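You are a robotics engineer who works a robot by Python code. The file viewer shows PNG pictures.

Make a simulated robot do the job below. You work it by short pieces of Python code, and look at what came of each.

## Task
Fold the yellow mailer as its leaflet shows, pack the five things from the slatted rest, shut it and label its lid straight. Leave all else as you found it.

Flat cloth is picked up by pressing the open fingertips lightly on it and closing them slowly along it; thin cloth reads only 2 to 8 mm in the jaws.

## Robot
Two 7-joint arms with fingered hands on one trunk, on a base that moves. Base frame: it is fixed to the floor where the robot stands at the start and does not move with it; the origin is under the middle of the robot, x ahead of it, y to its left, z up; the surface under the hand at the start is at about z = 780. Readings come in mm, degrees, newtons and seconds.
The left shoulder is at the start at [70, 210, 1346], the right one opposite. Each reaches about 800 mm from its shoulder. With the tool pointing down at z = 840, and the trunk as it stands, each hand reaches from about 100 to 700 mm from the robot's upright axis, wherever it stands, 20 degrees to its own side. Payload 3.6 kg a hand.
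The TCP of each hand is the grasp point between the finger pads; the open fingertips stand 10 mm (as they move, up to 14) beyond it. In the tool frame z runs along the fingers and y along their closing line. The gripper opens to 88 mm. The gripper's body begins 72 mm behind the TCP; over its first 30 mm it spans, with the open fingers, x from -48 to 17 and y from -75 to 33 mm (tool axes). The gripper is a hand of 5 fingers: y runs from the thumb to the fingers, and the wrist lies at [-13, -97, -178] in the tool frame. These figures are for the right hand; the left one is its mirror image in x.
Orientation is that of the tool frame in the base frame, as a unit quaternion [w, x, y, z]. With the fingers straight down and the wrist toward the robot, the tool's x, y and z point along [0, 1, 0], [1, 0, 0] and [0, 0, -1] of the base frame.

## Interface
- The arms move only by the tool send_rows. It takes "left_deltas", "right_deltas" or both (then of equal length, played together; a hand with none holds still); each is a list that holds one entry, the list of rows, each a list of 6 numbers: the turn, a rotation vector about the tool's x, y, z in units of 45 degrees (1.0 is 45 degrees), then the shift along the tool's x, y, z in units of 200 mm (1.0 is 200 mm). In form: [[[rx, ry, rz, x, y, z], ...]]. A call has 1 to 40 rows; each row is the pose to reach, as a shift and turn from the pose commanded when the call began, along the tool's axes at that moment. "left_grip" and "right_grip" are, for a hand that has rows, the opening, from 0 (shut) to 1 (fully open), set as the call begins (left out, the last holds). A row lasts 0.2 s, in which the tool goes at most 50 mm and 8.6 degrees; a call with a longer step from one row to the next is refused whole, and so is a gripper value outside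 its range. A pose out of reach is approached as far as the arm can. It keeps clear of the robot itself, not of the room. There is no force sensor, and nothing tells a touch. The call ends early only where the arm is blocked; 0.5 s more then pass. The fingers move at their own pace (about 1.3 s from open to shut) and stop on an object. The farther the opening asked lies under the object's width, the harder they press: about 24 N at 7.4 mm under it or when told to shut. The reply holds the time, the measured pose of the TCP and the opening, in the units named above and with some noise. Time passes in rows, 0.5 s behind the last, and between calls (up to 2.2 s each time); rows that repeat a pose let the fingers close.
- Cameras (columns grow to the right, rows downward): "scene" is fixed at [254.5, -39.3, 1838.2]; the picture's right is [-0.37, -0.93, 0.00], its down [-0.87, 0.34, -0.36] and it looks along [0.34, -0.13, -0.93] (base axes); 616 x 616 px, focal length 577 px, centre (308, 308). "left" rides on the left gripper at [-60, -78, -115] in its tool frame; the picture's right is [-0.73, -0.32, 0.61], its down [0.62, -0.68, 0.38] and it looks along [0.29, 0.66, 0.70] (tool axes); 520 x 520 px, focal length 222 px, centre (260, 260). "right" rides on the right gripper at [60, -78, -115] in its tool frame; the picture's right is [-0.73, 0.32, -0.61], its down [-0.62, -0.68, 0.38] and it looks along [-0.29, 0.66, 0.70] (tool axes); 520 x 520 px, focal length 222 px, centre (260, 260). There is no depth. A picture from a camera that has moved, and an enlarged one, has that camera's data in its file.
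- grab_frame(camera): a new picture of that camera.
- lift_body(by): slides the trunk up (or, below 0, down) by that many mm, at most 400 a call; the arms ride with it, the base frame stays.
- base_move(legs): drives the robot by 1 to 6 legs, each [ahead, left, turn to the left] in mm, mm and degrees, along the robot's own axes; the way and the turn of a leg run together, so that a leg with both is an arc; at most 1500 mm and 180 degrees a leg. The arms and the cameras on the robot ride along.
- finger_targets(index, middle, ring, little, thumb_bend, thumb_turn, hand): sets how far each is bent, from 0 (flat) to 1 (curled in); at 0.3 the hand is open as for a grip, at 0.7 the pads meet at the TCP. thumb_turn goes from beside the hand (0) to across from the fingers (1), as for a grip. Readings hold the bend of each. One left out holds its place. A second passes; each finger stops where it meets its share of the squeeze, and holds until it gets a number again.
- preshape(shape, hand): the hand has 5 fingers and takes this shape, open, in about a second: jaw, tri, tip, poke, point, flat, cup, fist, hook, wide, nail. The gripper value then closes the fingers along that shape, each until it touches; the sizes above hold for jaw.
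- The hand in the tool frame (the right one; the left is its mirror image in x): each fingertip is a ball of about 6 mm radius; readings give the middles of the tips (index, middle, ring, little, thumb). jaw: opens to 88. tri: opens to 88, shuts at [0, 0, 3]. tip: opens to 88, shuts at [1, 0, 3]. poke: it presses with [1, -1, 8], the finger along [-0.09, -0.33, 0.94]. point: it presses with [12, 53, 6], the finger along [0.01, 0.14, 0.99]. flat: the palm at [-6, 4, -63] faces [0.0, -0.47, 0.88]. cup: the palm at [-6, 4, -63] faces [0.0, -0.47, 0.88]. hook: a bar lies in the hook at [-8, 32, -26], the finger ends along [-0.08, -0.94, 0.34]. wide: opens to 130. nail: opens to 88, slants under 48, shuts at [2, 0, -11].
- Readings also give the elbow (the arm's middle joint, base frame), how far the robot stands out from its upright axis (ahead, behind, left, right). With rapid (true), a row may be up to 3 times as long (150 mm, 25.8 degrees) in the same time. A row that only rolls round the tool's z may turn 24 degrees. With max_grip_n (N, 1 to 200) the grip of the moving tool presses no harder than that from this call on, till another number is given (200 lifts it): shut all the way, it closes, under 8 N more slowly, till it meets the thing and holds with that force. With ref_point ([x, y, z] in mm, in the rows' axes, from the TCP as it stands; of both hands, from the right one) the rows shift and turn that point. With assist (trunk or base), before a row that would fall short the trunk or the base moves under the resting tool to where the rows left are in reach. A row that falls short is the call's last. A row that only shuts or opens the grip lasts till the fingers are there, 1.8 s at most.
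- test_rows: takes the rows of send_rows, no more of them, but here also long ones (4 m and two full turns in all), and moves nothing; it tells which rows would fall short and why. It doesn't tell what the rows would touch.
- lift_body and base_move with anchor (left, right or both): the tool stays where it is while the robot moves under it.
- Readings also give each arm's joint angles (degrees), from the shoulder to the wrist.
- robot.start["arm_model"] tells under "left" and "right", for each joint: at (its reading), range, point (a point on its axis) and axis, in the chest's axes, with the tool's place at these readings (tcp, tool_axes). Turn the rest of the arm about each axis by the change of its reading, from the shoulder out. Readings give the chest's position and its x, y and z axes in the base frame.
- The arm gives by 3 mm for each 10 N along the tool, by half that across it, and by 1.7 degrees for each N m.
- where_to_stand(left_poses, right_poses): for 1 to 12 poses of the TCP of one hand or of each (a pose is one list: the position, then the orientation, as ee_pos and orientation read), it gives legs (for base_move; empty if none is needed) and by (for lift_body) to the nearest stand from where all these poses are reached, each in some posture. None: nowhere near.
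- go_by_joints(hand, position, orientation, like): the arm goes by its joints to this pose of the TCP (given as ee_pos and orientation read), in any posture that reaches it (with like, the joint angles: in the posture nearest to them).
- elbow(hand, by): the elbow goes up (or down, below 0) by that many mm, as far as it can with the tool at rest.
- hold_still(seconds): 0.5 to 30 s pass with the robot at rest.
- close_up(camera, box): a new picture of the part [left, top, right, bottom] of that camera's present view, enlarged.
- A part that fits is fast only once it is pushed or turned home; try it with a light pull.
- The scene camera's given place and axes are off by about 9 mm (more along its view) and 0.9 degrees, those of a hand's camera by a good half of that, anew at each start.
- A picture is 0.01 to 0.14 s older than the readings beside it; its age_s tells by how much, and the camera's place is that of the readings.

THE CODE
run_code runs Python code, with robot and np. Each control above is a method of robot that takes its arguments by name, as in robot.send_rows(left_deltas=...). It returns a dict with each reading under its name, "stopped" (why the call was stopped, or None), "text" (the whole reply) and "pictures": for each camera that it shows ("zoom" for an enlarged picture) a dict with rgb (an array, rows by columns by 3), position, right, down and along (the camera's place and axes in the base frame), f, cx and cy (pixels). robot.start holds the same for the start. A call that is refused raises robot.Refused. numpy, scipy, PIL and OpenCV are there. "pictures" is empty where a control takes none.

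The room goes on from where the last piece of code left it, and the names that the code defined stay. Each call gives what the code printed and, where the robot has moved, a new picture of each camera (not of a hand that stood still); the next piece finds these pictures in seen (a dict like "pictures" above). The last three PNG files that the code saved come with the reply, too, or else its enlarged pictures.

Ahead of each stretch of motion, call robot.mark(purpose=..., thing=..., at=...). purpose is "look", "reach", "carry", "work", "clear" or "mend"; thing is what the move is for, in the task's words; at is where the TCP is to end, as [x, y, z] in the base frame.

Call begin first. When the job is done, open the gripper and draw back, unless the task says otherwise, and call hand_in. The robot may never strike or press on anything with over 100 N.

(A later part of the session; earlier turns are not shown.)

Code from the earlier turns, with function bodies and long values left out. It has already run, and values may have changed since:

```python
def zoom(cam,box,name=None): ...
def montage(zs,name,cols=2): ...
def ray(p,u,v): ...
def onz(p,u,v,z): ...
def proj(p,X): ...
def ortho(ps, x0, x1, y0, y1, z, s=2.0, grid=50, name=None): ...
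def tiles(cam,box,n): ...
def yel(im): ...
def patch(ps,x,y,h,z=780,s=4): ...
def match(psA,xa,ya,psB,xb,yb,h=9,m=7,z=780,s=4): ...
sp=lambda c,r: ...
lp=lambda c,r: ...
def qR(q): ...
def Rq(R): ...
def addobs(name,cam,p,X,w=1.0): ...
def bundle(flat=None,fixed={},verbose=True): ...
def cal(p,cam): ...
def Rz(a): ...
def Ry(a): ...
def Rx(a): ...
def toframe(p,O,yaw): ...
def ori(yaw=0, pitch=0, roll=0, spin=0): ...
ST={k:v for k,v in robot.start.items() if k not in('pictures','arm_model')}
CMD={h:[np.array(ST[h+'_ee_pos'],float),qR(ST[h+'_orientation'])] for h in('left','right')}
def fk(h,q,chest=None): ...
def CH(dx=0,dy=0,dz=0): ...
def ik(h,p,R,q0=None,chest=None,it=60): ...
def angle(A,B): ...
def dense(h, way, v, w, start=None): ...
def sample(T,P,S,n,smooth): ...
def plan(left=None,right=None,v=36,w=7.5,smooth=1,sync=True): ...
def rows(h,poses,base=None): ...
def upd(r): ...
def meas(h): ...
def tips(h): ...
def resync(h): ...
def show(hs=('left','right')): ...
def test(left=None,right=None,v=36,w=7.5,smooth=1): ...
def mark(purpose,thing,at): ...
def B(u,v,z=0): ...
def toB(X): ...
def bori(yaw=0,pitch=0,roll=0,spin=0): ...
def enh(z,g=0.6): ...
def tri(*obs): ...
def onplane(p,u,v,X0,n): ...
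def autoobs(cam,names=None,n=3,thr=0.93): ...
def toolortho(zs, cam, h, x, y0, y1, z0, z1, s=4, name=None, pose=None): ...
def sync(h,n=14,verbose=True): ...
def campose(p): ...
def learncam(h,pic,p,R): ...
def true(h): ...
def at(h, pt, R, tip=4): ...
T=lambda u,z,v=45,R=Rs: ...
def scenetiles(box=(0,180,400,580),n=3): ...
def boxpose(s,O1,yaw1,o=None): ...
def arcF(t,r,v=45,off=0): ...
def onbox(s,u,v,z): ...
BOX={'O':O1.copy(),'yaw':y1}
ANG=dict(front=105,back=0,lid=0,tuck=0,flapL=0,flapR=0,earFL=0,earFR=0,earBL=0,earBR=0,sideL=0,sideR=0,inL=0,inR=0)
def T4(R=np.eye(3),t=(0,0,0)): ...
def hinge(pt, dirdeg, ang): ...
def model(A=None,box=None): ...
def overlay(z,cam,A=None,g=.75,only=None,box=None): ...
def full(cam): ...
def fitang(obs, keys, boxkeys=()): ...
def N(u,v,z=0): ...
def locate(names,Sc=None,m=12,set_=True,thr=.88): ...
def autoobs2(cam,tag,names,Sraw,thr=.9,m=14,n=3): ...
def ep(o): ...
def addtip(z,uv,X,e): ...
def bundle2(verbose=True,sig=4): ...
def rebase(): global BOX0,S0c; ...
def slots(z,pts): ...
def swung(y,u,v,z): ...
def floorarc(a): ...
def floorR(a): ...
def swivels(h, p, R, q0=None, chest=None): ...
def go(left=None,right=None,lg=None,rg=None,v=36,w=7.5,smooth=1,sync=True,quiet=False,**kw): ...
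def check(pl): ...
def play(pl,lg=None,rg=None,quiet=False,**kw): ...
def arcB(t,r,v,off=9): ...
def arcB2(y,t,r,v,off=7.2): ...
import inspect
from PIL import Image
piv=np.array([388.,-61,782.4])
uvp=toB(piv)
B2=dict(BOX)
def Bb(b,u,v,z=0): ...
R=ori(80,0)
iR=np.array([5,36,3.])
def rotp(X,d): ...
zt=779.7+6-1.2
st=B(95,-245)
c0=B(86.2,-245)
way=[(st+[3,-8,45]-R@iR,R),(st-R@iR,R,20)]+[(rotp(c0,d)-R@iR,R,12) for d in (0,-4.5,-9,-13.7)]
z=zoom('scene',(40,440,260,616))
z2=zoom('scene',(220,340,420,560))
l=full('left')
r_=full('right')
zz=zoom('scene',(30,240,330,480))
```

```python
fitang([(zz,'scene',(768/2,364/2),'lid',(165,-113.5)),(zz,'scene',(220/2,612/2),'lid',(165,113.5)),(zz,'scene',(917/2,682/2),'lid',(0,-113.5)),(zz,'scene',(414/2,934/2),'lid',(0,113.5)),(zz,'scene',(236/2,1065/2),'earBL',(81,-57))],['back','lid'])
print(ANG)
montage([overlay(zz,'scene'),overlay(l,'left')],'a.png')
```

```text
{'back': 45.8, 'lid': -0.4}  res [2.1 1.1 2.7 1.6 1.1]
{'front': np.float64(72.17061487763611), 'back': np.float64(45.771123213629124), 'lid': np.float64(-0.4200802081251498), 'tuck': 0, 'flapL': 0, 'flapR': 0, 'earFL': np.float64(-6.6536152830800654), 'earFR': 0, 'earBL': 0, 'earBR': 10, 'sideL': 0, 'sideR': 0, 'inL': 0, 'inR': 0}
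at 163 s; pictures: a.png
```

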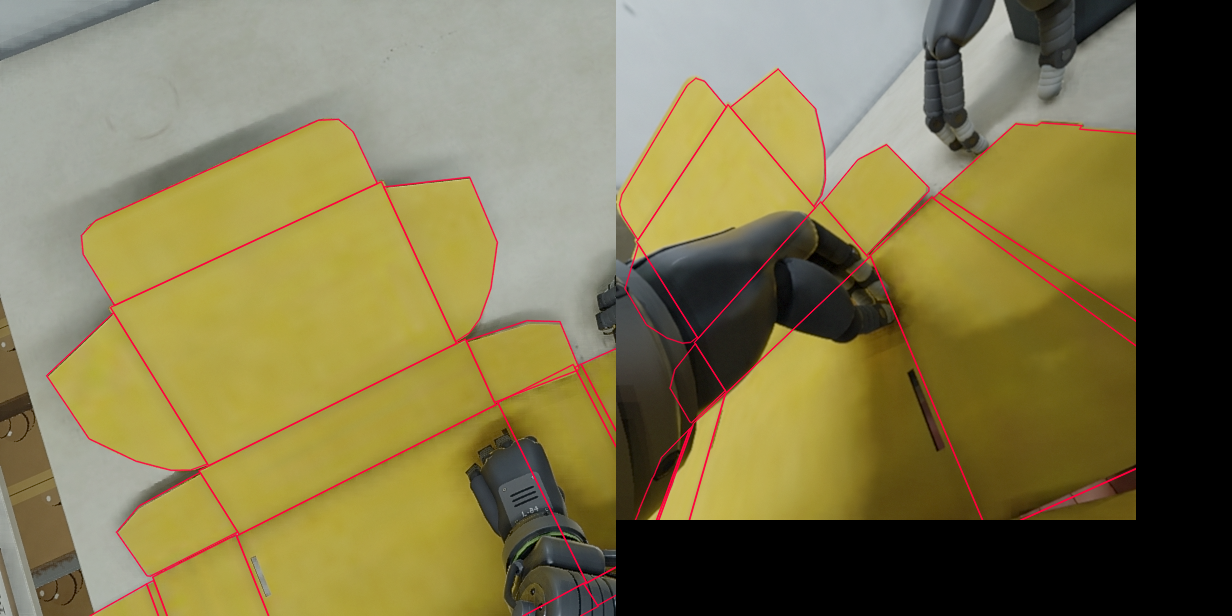

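```python
print(ST['chest position'] if 'chest position' in ST else [k for k in ST])
for yw in (-30,-45,-60,-75,-90):
  for pt in [(35,115,9)]:
    R=bori(yw); P=B(*pt)
    sw=swivels('left',P,R)
    print(yw,P.round(),len(sw))
    for s in sw[::12]: print('    ',s[1].round(),s[2].round())
P_,R_,pts,ax=fk('left',ST['left_joint angles']); print(pts.round())
```

```text
[64.8, -253.6, 1274.8]
-30 [393. 175. 791.] 70
     [  4.   7.  24.  88.  39. -80. -69.] [ 96.  29. 975.]
     [ -1.  30.  -1.  88.  59. -61. -52.] [  41.  123. 1010.]
     [  8.  52. -31.  88.  75. -40. -40.] [  41.  203. 1078.]
     [ 29.  62. -67.  88.  87. -24. -35.] [  70.  242. 1135.]
     [  56.   63. -105.   88.  104.  -11.  -39.] [ 109.  256. 1179.]
     [  69.   61. -123.   88.  136.   -5.  -64.] [ 132.  258. 1199.]
-45 [393. 175. 791.] 56
     [  72.   57. -127.   81.  162.  -17. -100.] [ 149.  254. 1201.]
     [  57.   61. -103.   81.  131.  -22.  -77.] [ 119.  253. 1174.]
     [ 33.  60. -68.  81. 106. -33. -65.] [  85.  240. 1133.]
     [ 13.  51. -34.  81.  87. -48. -62.] [  60.  205. 1079.]
     [  5.  32.  -3.  81.  66. -69. -68.] [  62.  134. 1016.]
-60 [393. 175. 791.] 48
     [  73.   54. -128.   74.  162.  -30. -110.] [ 168.  247. 1199.]
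     [ 56.  58. -99.  74. 134. -36. -93.] [ 132.  247. 1166.]
     [ 33.  56. -63.  74. 109. -47. -82.] [ 100.  231. 1120.]
     [ 16.  45. -29.  74.  87. -63. -80.] [  81.  192. 1065.]
-75 [393. 175. 791.] 40
     [  74.   49. -130.   67.  161.  -42. -119.] [ 190.  236. 1196.]
     [  57.   54.  -99.   67.  134.  -48. -105.] [ 153.  239. 1160.]
     [ 36.  52. -62.  67. 109. -60. -96.] [ 122.  222. 1112.]
     [ 21.  41. -28.  67.  85. -75. -94.] [ 108.  183. 1060.]
-90 [393. 175. 791.] 33
     [  30.   42.  -41.   60.   91.  -80. -107.] [ 138.  192. 1078.]
     [  46.   49.  -76.   60.  115.  -66. -111.] [ 156.  220. 1125.]
     [  65.   48. -113.   60.  142.  -56. -120.] [ 190.  228. 1170.]
[[  84.  -97. 1275.]
 [  63.  -33. 1275.]
 [  39.    6. 1195.]
 [   6.   85.  996.]
 [  90.   47.  963.]
 [ 262.  -49.  952.]
 [ 304.  -49.  916.]]
at 163 s; pictures: none, as the robot has not moved
```

```python
iL=np.array([-5,49,2.]); iR=np.array([5,49,2.])
RL=bori(0); RR=bori(75)
def Li(pt,R=None,*a):
    R=RL if R is None else R
    return (B(*pt)-R@iL,R,*a)
L=[(CMD['left'][0]+[0,3,25],CMD['left'][1]),Li((55,-60,58),bori(-2,6)),Li((55,60,65)),Li((85,170,70)),Li((125,188,70)),Li((144,187,58)),Li((144,187,28),None,25)]
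Rw=[(CMD['right'][0]+[4,0,20],CMD['right'][1]),(B(55,-250,65),RR),(B(15,-170,65),RR),(B(10,-45,45),RR),(B(10,-25,22),RR),(B(10,-25,-0.5),RR,12)]
pl=plan(left=L,right=Rw)
for (a,Ra),(b,Rb) in zip(pl['left'],pl['right']): print(toB(a).round(),toB(b).round())
mark('reach','yellow mailer: left back ear',L[-1][0])
go(left=L,right=Rw,lg=1.0)
print([toB(t).round(1) for t in tips('left')])
l=full('left'); r_=full('right'); zz=zoom('scene',(30,300,330,600))
montage([overlay(l,'left'),overlay(r_,'right'),overlay(zz,'scene')],'a.png')
```

```text
[  17. -116.   24.] [  81. -283.   19.]
[ 13. -93.  41.] [  71. -270.   42.]
[  8. -61.  52.] [  57. -252.   61.]
[  6. -29.  57.] [  43. -227.   65.]
[ 6.  5. 61.] [  30. -200.   65.]
[ 6. 38. 64.] [  17. -172.   65.]
[ 8. 71. 67.] [  14. -143.   61.]
[ 16. 103.  69.] [  13. -113.   56.]
[ 25. 135.  70.] [ 12. -83.  51.]
[ 35. 167.  72.] [ 10. -53.  46.]
[ 60. 186.  72.] [ 10. -31.  29.]
[ 88. 192.  63.] [ 10. -25.  15.]
[ 95. 192.  42.] [ 10. -25.   5.]
[ 95. 192.  30.] [ 10. -25.  -0.]
left at [446.4 257.4 812.4] err [-0.4  0.7 -0. ] 0.4 deg w 83.0 q [ 20.  53. -39.  80.  57. -35.   1.] elbow [  77.  218. 1096.]
right at [380.   37.5 792.4] err [ 0.1  4.1 10.5] 0.6 deg w 58.9 q [ 42.   1. -89.  74.  28. -43.  24.] elbow [ 384. -343. 1046.]
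t 166.6 chest [64.7, -253.2, 1274.8]
[array([144.5, 187.7,  28.1]), array([144.8, 201.1,  27.2]), array([144.3, 215.2,  28. ]), array([142.2, 228.8,  46. ]), array([ 43.9, 192.6,  29. ])]
at 167 s; pictures: scene, right, left, a.png
```

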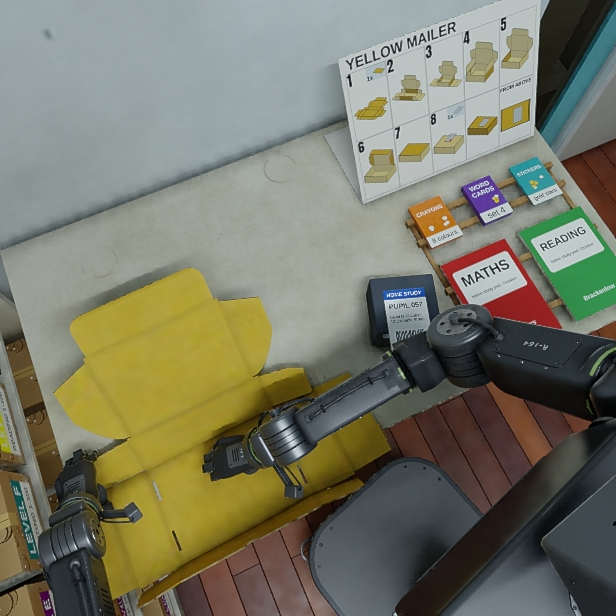

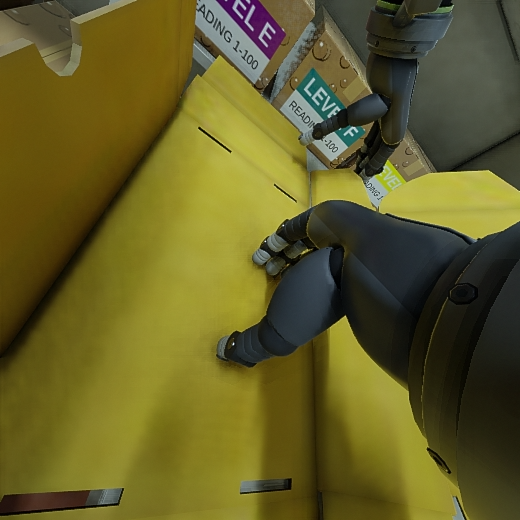

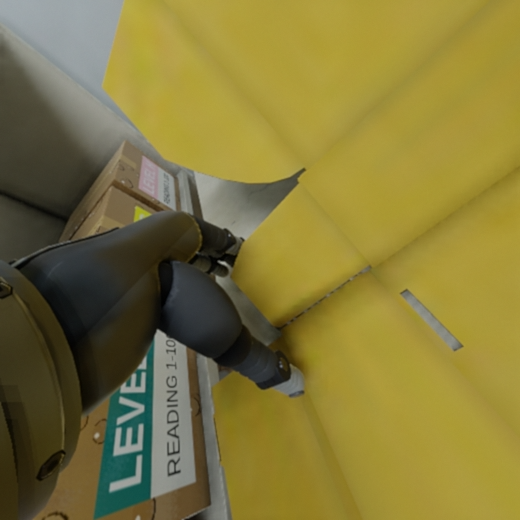

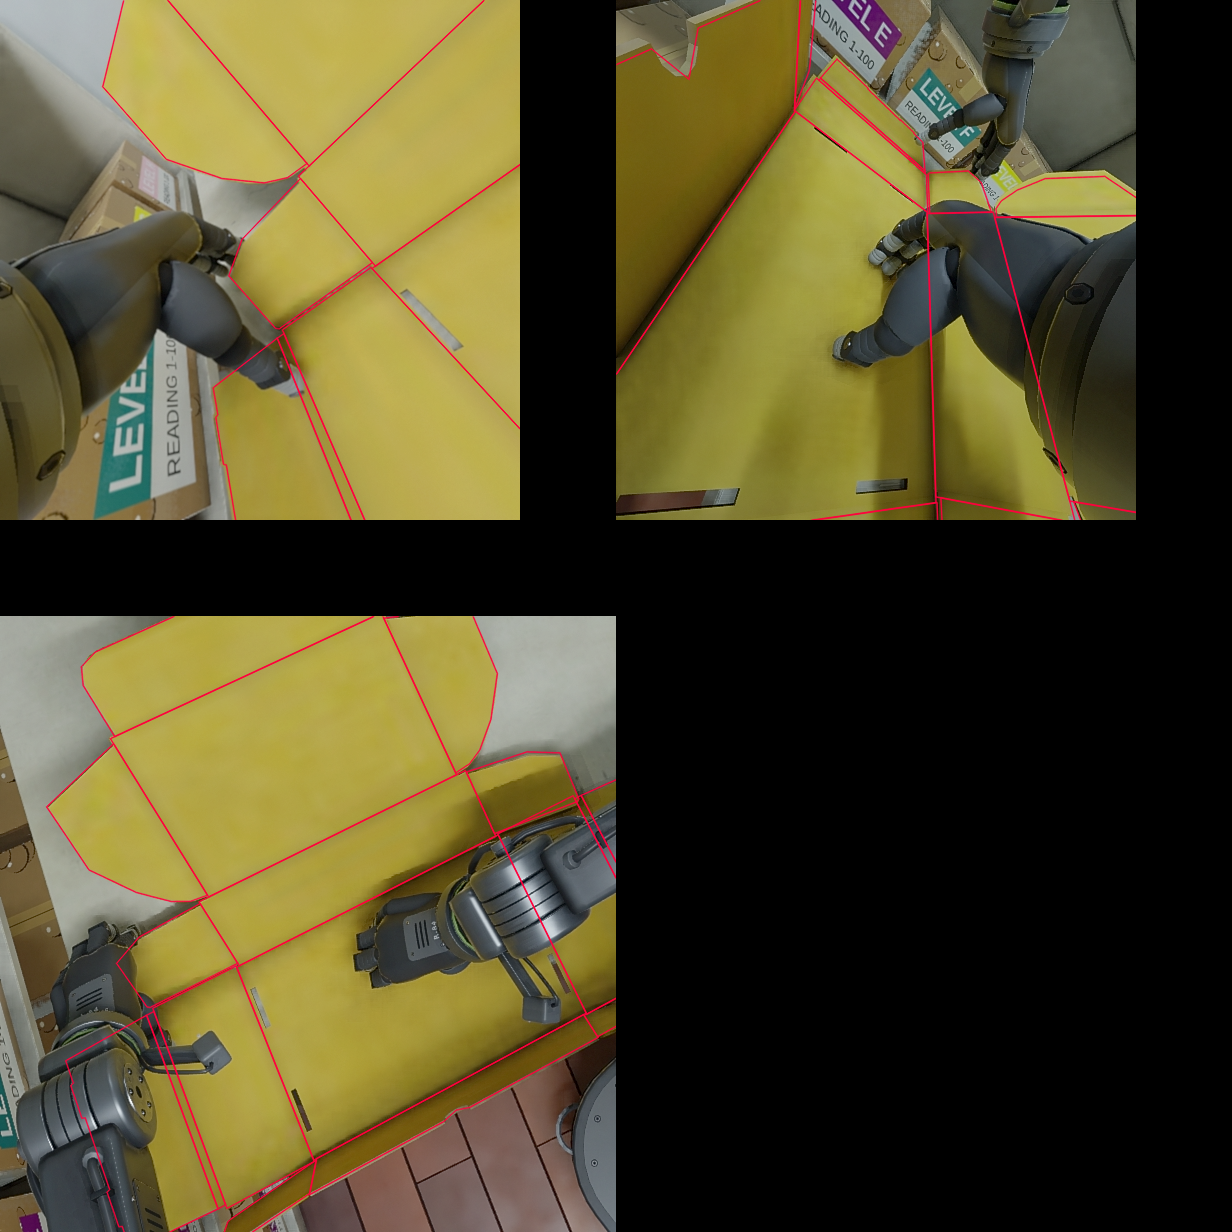

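```python
L=[Li(p_) for p_ in [(125,187,30),(95,184,40),(70,168,50),(55,140,57),(54,118,62),(62,94,62),(72,77,55),(80,67,47)]]
mark('work','yellow mailer: left back ear',L[-1][0])
go(left=L,v=20)
print([toB(t).round(1) for t in tips('left')])
def look(A=None,box=(30,300,330,600),name='a.png',ov=True):
    global l,r_,zz
    l=full('left'); r_=full('right'); zz=zoom('scene',box)
    f=lambda z,c:(overlay(z,c,A) if ov else enh(z))
    big=lambda im:np.array(Image.fromarray(im).resize((616,616)))
    montage([big(f(l,'left')),big(f(r_,'right')),f(zz,'scene'),enh(zz)],name)
ANG.update(back=38,earBL=150)
look()
```

```text
left at [392.5 131.  831.5] err [-0.4 -0.8  0.1] 0.4 deg w 82.0 q [  1.  54. -32. 110.  27. -46.  31.] elbow [  21.  204. 1082.]
t 170.2 chest [64.0, -254.5, 1275.6]
[array([78.3, 66.4, 46.7]), array([80.7, 79.6, 46.3]), array([80.2, 93.7, 47.1]), array([ 78.1, 107.2,  65.2]), array([-19.1,  71.9,  47.9])]
at 170 s; pictures: scene, left, a.png
```

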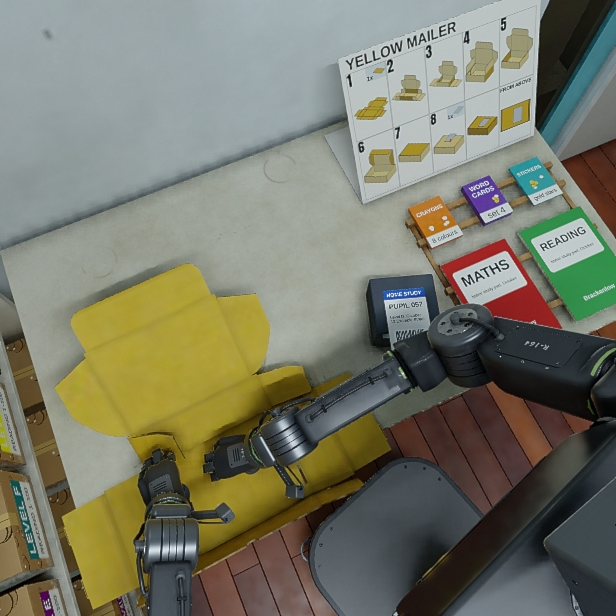

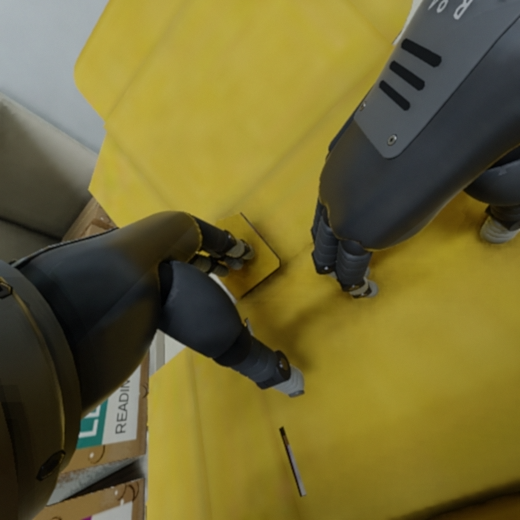

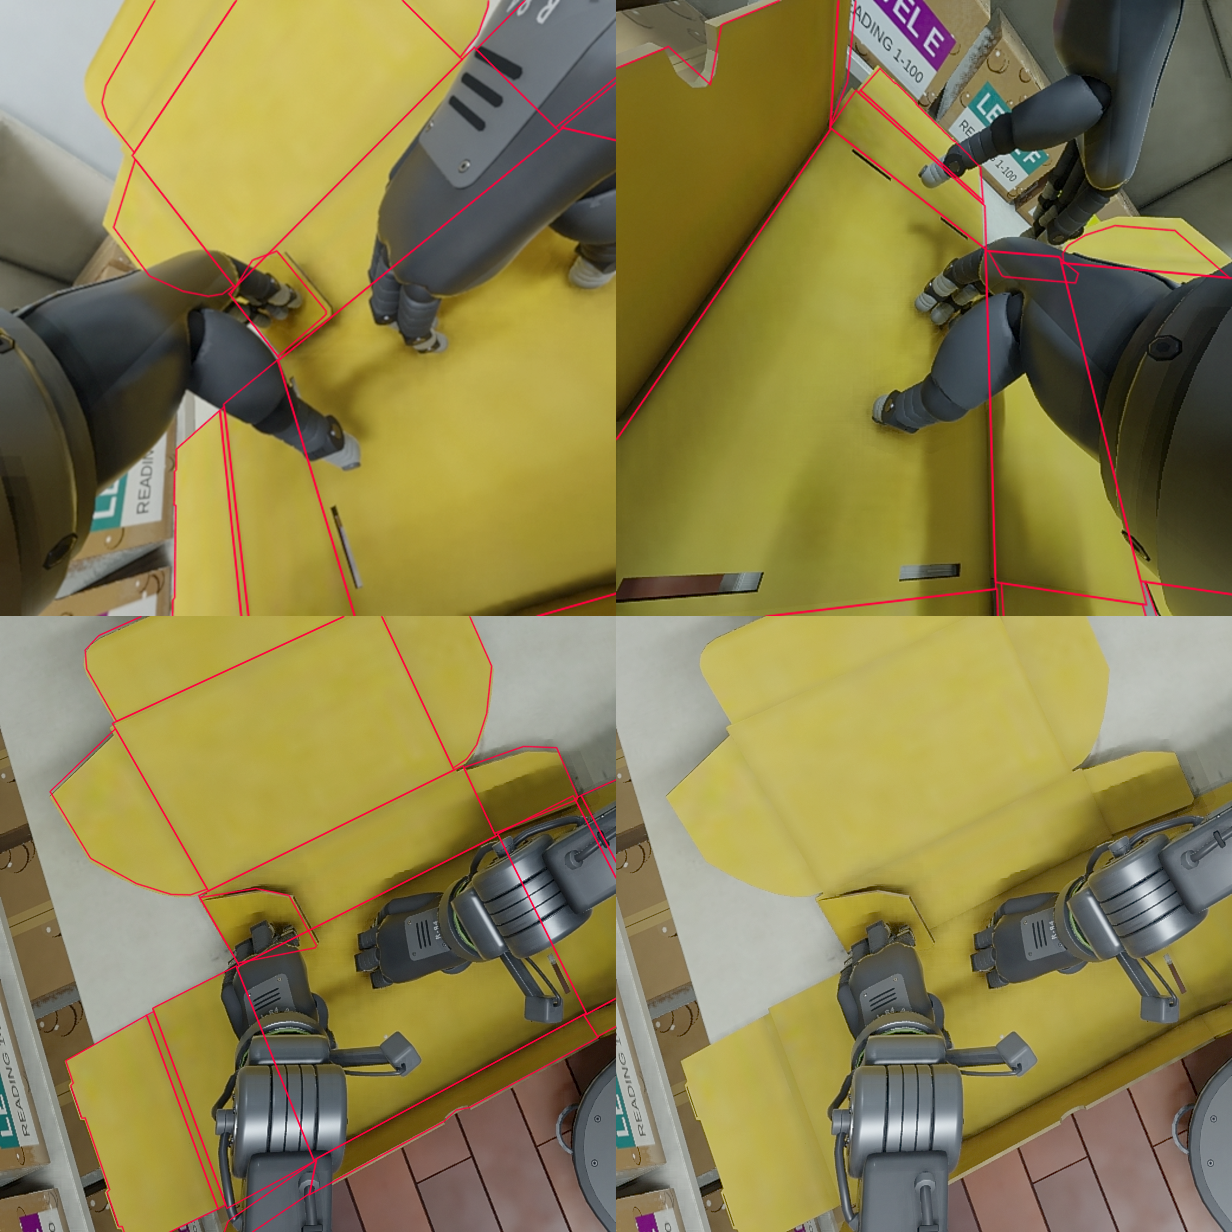

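```python
R5=bori(6)
L1=[Li((62,96,66)),Li((48,130,80)),Li((10,165,98),R5),Li((-105,185,98),R5),Li((-131,183,80),R5),Li((-131,183,44),R5)]
L2=[Li(p_,R5,20) for p_ in [(-102,183,42),(-75,179,42),(-54,169,44),(-39,150,47),(-34,128,50),(-36,110,51),(-43,94,50),(-53,79,47),(-64,68,43)]]
mark('work','yellow mailer: left front ear',L2[-1][0])
go(left=L1+L2)
print([toB(t).round(1) for t in tips('left')])
ANG.update(back=46,earBL=88,front=65,earFL=152)
look(box=(30,316,330,616))
```

```text
left at [248.8 115.9 828.5] err [-0.7  0.   1.1] 0.2 deg w 80.9 q [ -5.  80. -58. 128. -14. -41.  89.] elbow [ -16.  255. 1198.]
t 175.1 chest [63.6, -254.1, 1275.7]
[array([-62.4,  67.4,  45.5]), array([-65. ,  81.9,  43.2]), array([-67.1,  95.8,  43.9]), array([-70.6, 109. ,  62. ]), array([-164.3,   62.2,   44.8])]
at 175 s; pictures: scene, right, left, a.png
```

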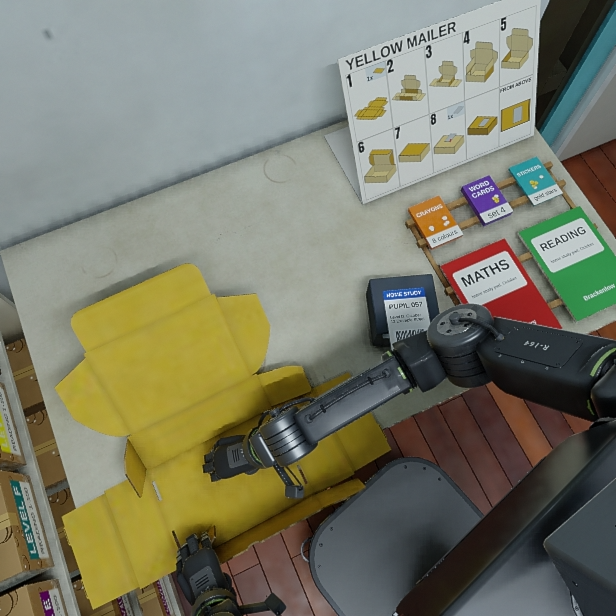

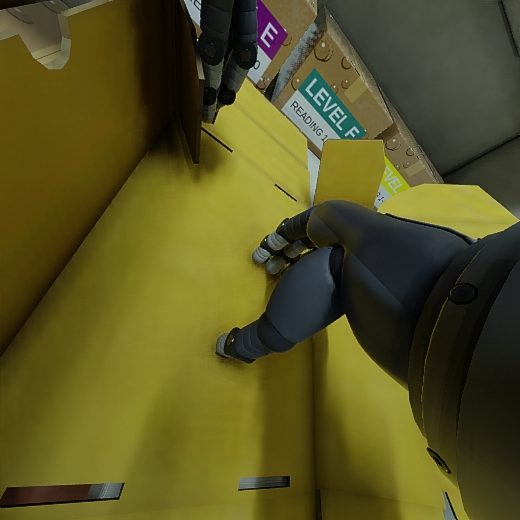

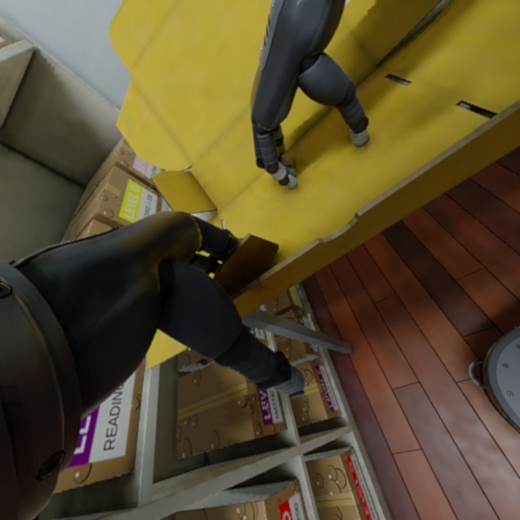

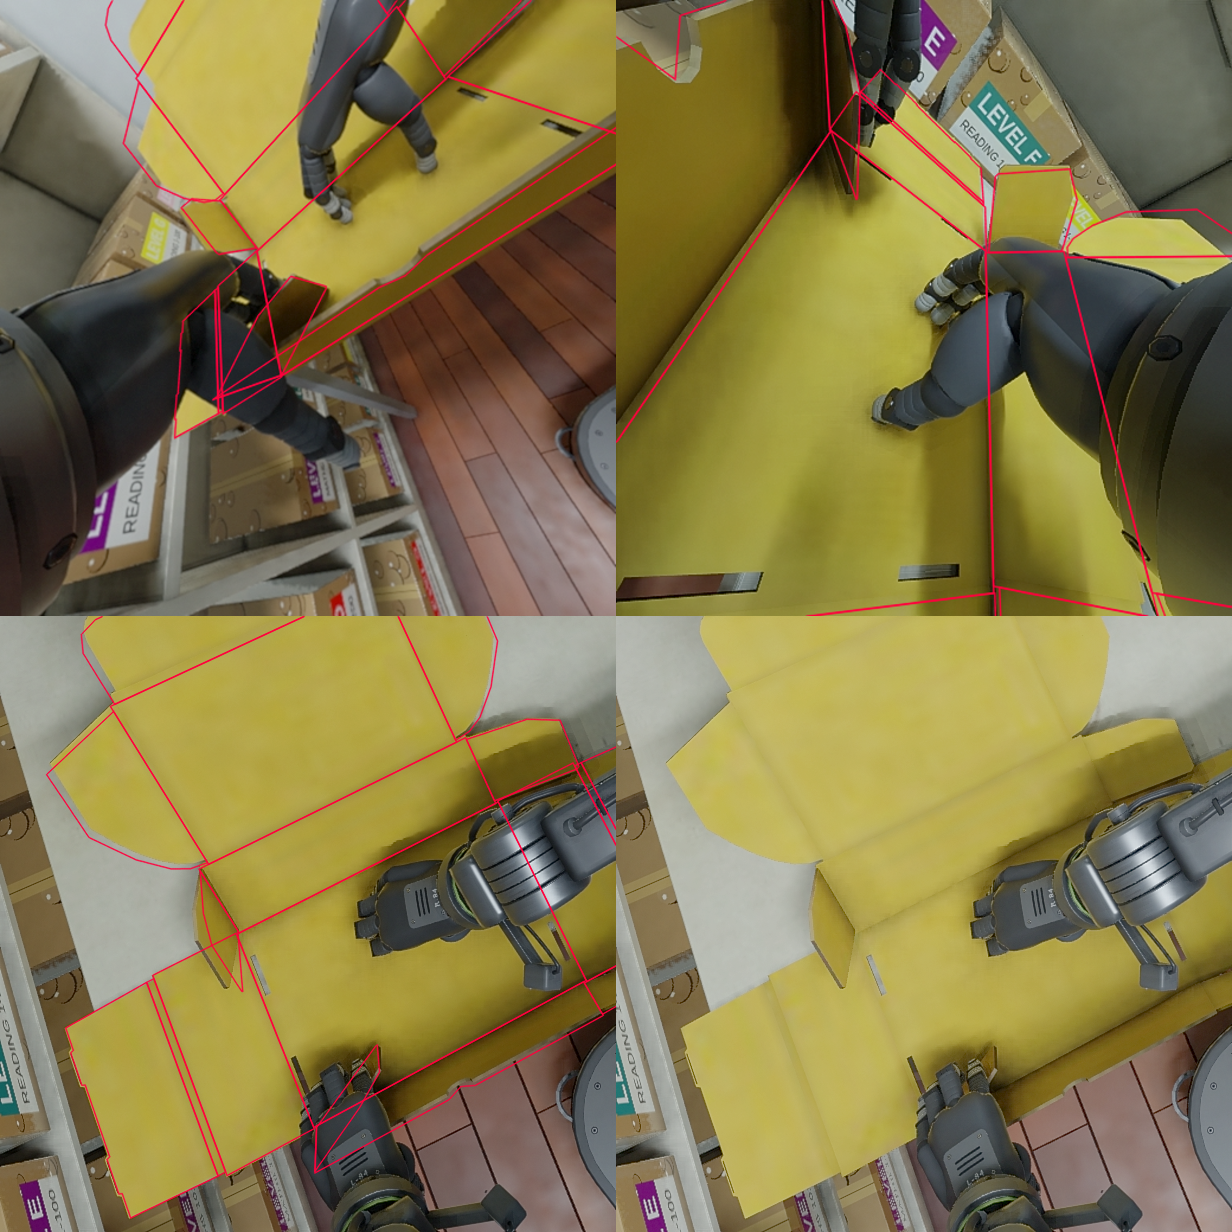

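```python
z1=zoom('scene',(90,400,200,510))
rr=zoom('right',(140,0,300,190))
montage([overlay(z1,'scene'),overlay(rr,'right'),enh(z1),enh(rr)],'a.png')
print(z1['rgb'].shape,rr['rgb'].shape)
```

```text
(616, 616, 3) (520, 520, 3)
at 175 s; pictures: a.png
```

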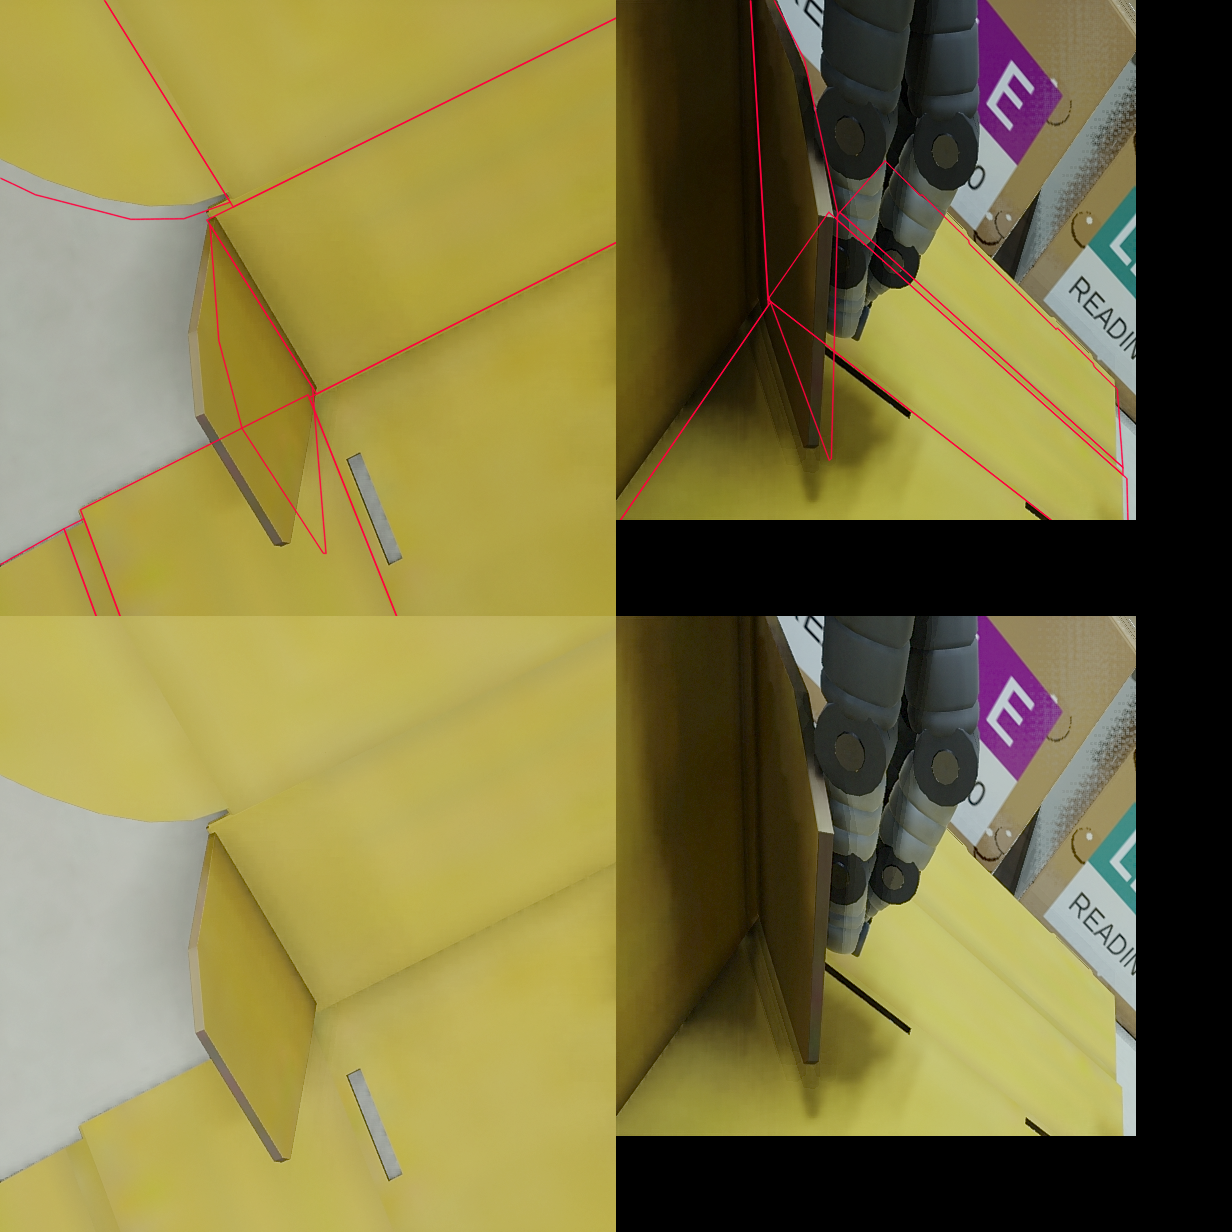

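```python
fitang([(z1,'scene',(203,415),'earBL',(81,-57)),(z1,'scene',(290,544),'earBL',(80,-3)),(z1,'scene',(228,197),'lid',(0,113.5))],['back','earBL'])
fitang([(rr,'right',(203,216),'earFL',(81,57)),(rr,'right',(190,446),'earFL',(80,3)),(r_,'right',(68,20),'front',(75.5,-11))],['front','earFL'])
Image.fromarray(overlay(r_,'right')).resize((1040,1040)).save('a.png')
```

```text
{'back': 40.9, 'earBL': 82.4}  res [0.9 1.5 1.3]
{'front': 66.4, 'earFL': 155.7}  res [0.6 4.6 1.7]
at 175 s; pictures: a.png
```

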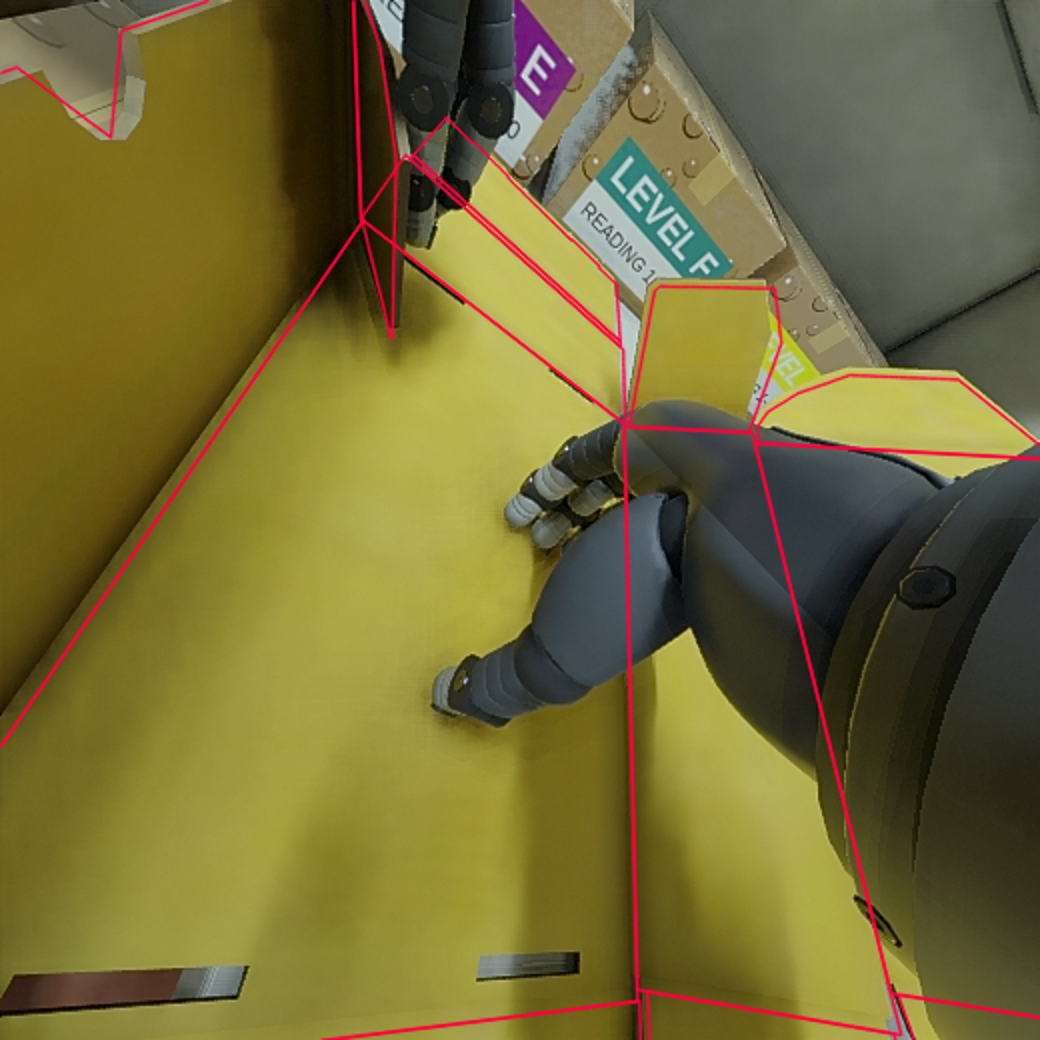

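```python
Rs=bori(-88)
L=[Li((-47,92,52),R5,25),Li((-36,125,66),R5,30),Li((-25,138,104),bori(0)),(B(-10,135,128),bori(-42)),(B(55,128,122),Rs)]
mark('reach','yellow mailer: left back ear',B(55,128,54))
print(robot.test_rows(left_deltas=[rows('left',[(w[0],w[1]) for w in L]+[(B(55,128,54),Rs),(B(26,120,2),Rs)])])['text'][:300])
go(left=L)
ANG.update(front=69,earFL=85)
look(box=(30,316,330,616))
```

```text
every row is in reach
left fingertips at the last pose, as now bent (base frame): [[384.0, 130.0, 783.0], [399.0, 131.0, 782.0], [413.0, 132.0, 784.0], [425.0, 137.0, 801.0], [378.0, 230.0, 784.0]]
left at [411.3 189.3 904.4] err [-0.9 -0.3 -0. ] 0.3 deg w 82.0 q [ 43.  55. -53.  75. 104. -81. -94.] elbow [ 130.  241. 1144.]
t 179.4 chest [64.6, -254.7, 1274.7]
at 179 s; pictures: scene, left, a.png
```

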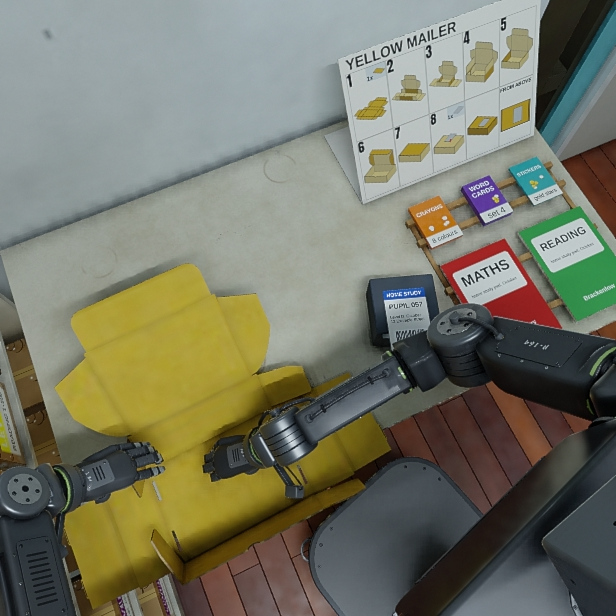

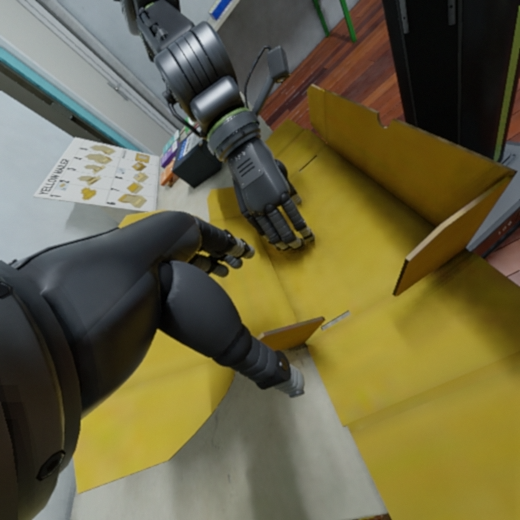

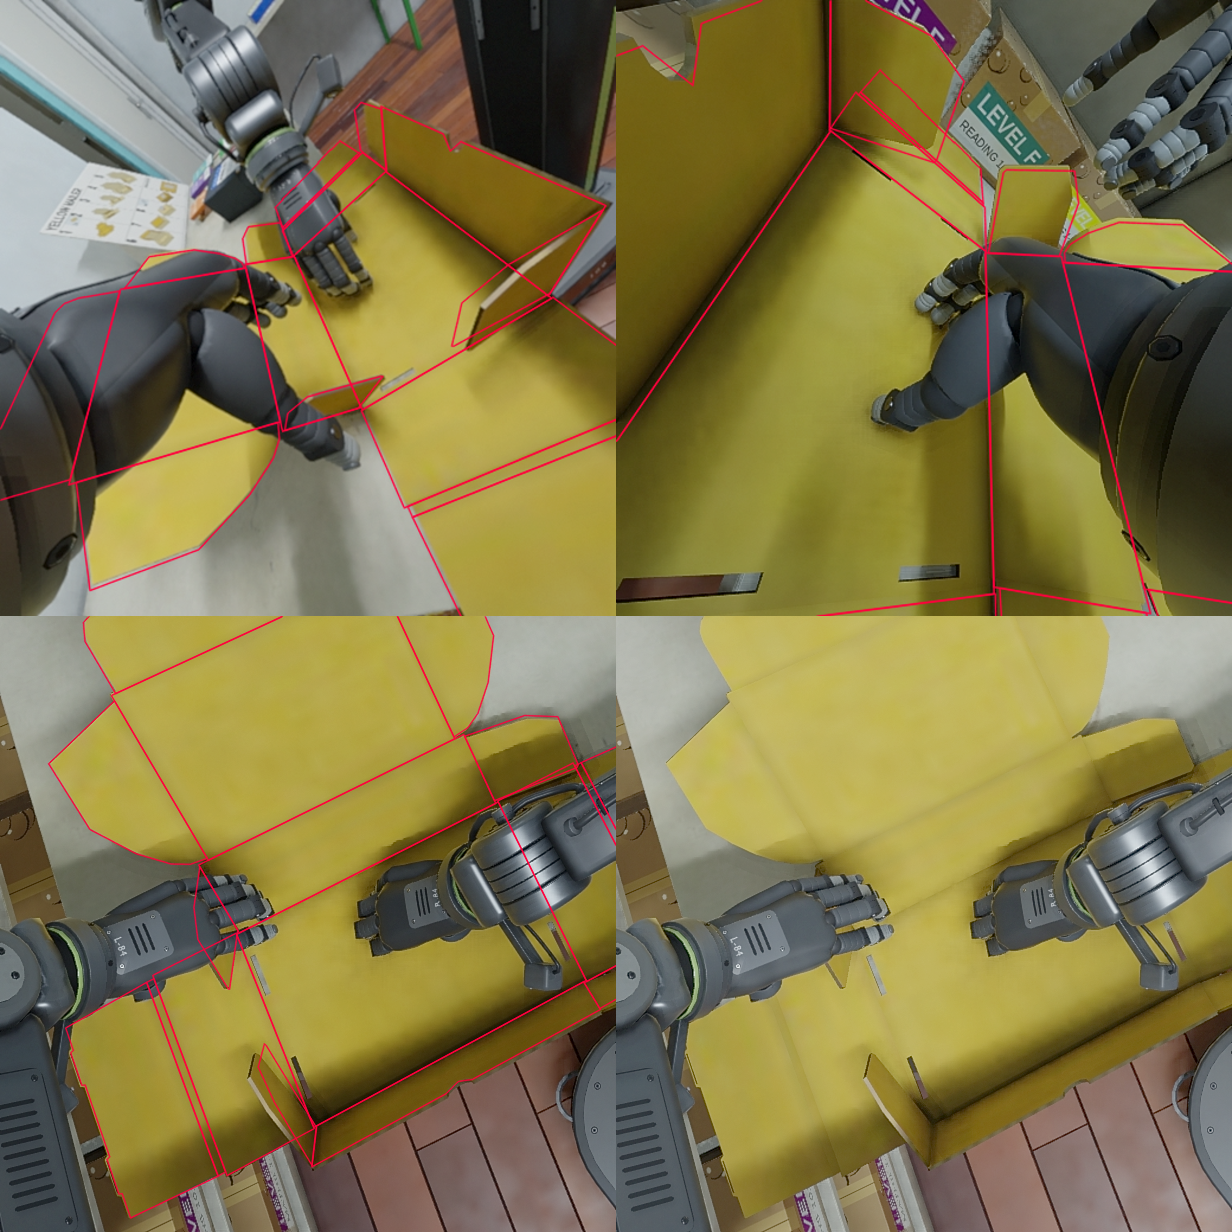

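```python
fitang([(l,'left',(407,259),'earFL',(81,57)),(l,'left',(395,293),'earFL',(80,3)),(l,'left',(515,172),'front',(75.5,122))],['front','earFL'])
def earpt(phi,s,h,v): 
    f=np.radians(phi); return B(85+h*np.cos(f)-s*np.sin(f),v,h*np.sin(f)+s*np.cos(f))
p0=earpt(41,60,13,129); print(toB(p0))
go(left=[(p0,Rs)],lg=0.0,v=16,max_grip_n=20)
print(ST['left_finger bends'] if 'left_finger bends' in ST else [k for k in ST if k.startswith('left')])
look(box=(30,316,330,616))
```

```text
{'front': 38.3, 'earFL': 78.0}  res [ 46.5  21.5 212.8]
[ 55.4 129.   53.8]
left at [413.2 190.2 838.9] err [ 0.6 -0.5  2.7] 0.2 deg w 33.1 q [  46.   51.  -66.   64.  110.  -72. -104.] elbow [ 151.  229. 1136.]
t 182.2 chest [64.4, -253.8, 1274.1]
['left_ee_pos', 'left_orientation', 'left_width', 'left_shape', 'left_bend', 'left_fingertips', 'left_joint angles', 'left_elbow', "left joints allow a turn about the tool's z of", 'left hand out of reach, approached as far as the arm can']
at 182 s; pictures: scene, left, a.png
```

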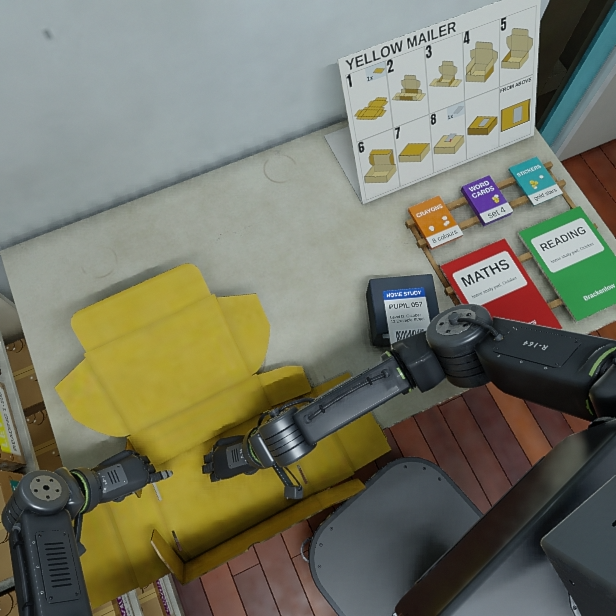

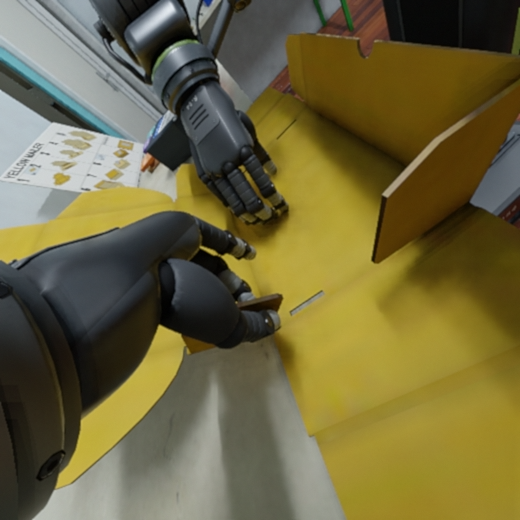

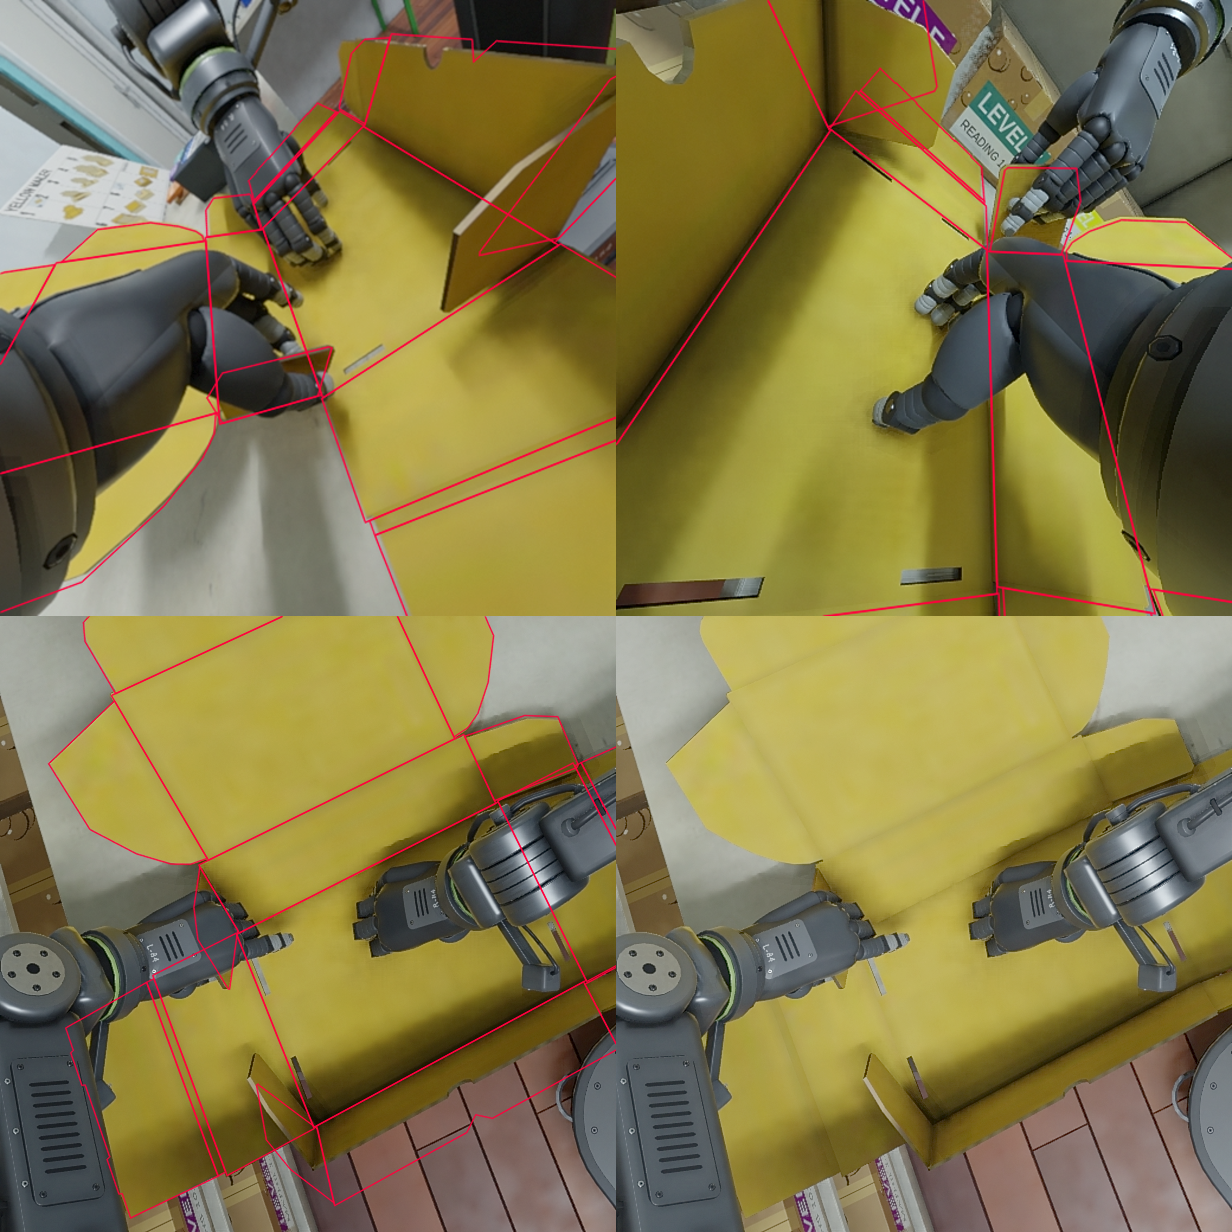

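```python
ANG.update(front=68,earFL=78)
print(ST['left_bend'],ST['left_fingertips'],[toB(t).round(1) for t in tips('left')])
a=zoom('left',(150,200,330,380)); b=zoom('right',(290,60,470,240))
montage([enh(a),enh(b)],'a.png')
```

```text
[0.32, 0.67, 0.66, 0.69, 0.61, 1.0] [[-5.6, 46.7, 2.5], [9.4, 8.9, 4.2], [22.9, 12.2, 1.1], [36.7, 9.9, -9.6], [-0.2, -17.1, 3.7]] [array([52.2, 81.6, 54. ]), array([ 65.7, 120. ,  52.3]), array([ 79.4, 117.2,  55.4]), array([ 93. , 120. ,  66.2]), array([ 55.2, 145.6,  52.8])]
at 183 s; pictures: a.png
```

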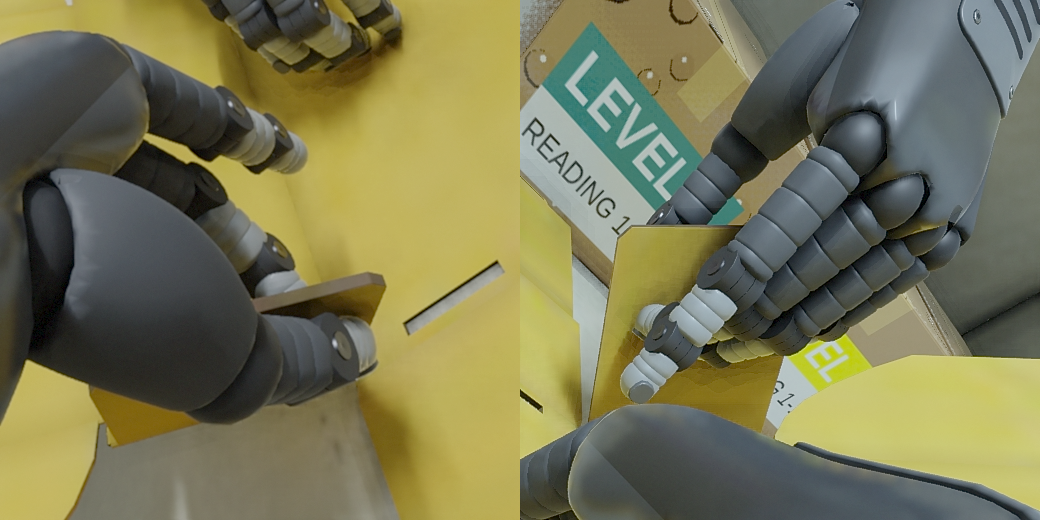

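```python
L=[(earpt(f,61,14,v_),Rs) for f,v_ in((50,127),(60,125),(70,124),(78,123))]
mark('work','yellow mailer: back wall',L[-1][0])
go(left=L,v=14)
print(ST['left_bend'],[toB(t).round(1) for t in tips('left')])
ANG.update(back=76,earBL=88)
look(box=(30,316,330,616))
```

```text
left at [385.8 183.2 811. ] err [-0.2  0.8  2.2] 0.3 deg w 23.1 q [  41.   53.  -66.   67.  110.  -69. -106.] elbow [ 134.  226. 1125.]
t 183.9 chest [64.6, -254.1, 1274.5]
[0.46, 0.7, 0.61, 0.58, 0.65, 1.0] [array([25.3, 95.3, 22. ]), array([ 36.4, 119.4,  24.5]), array([ 50.8, 107.9,  29.6]), array([ 64.9, 103.2,  38.6]), array([ 27.4, 129.6,  27. ])]
at 184 s; pictures: scene, left, a.png
```

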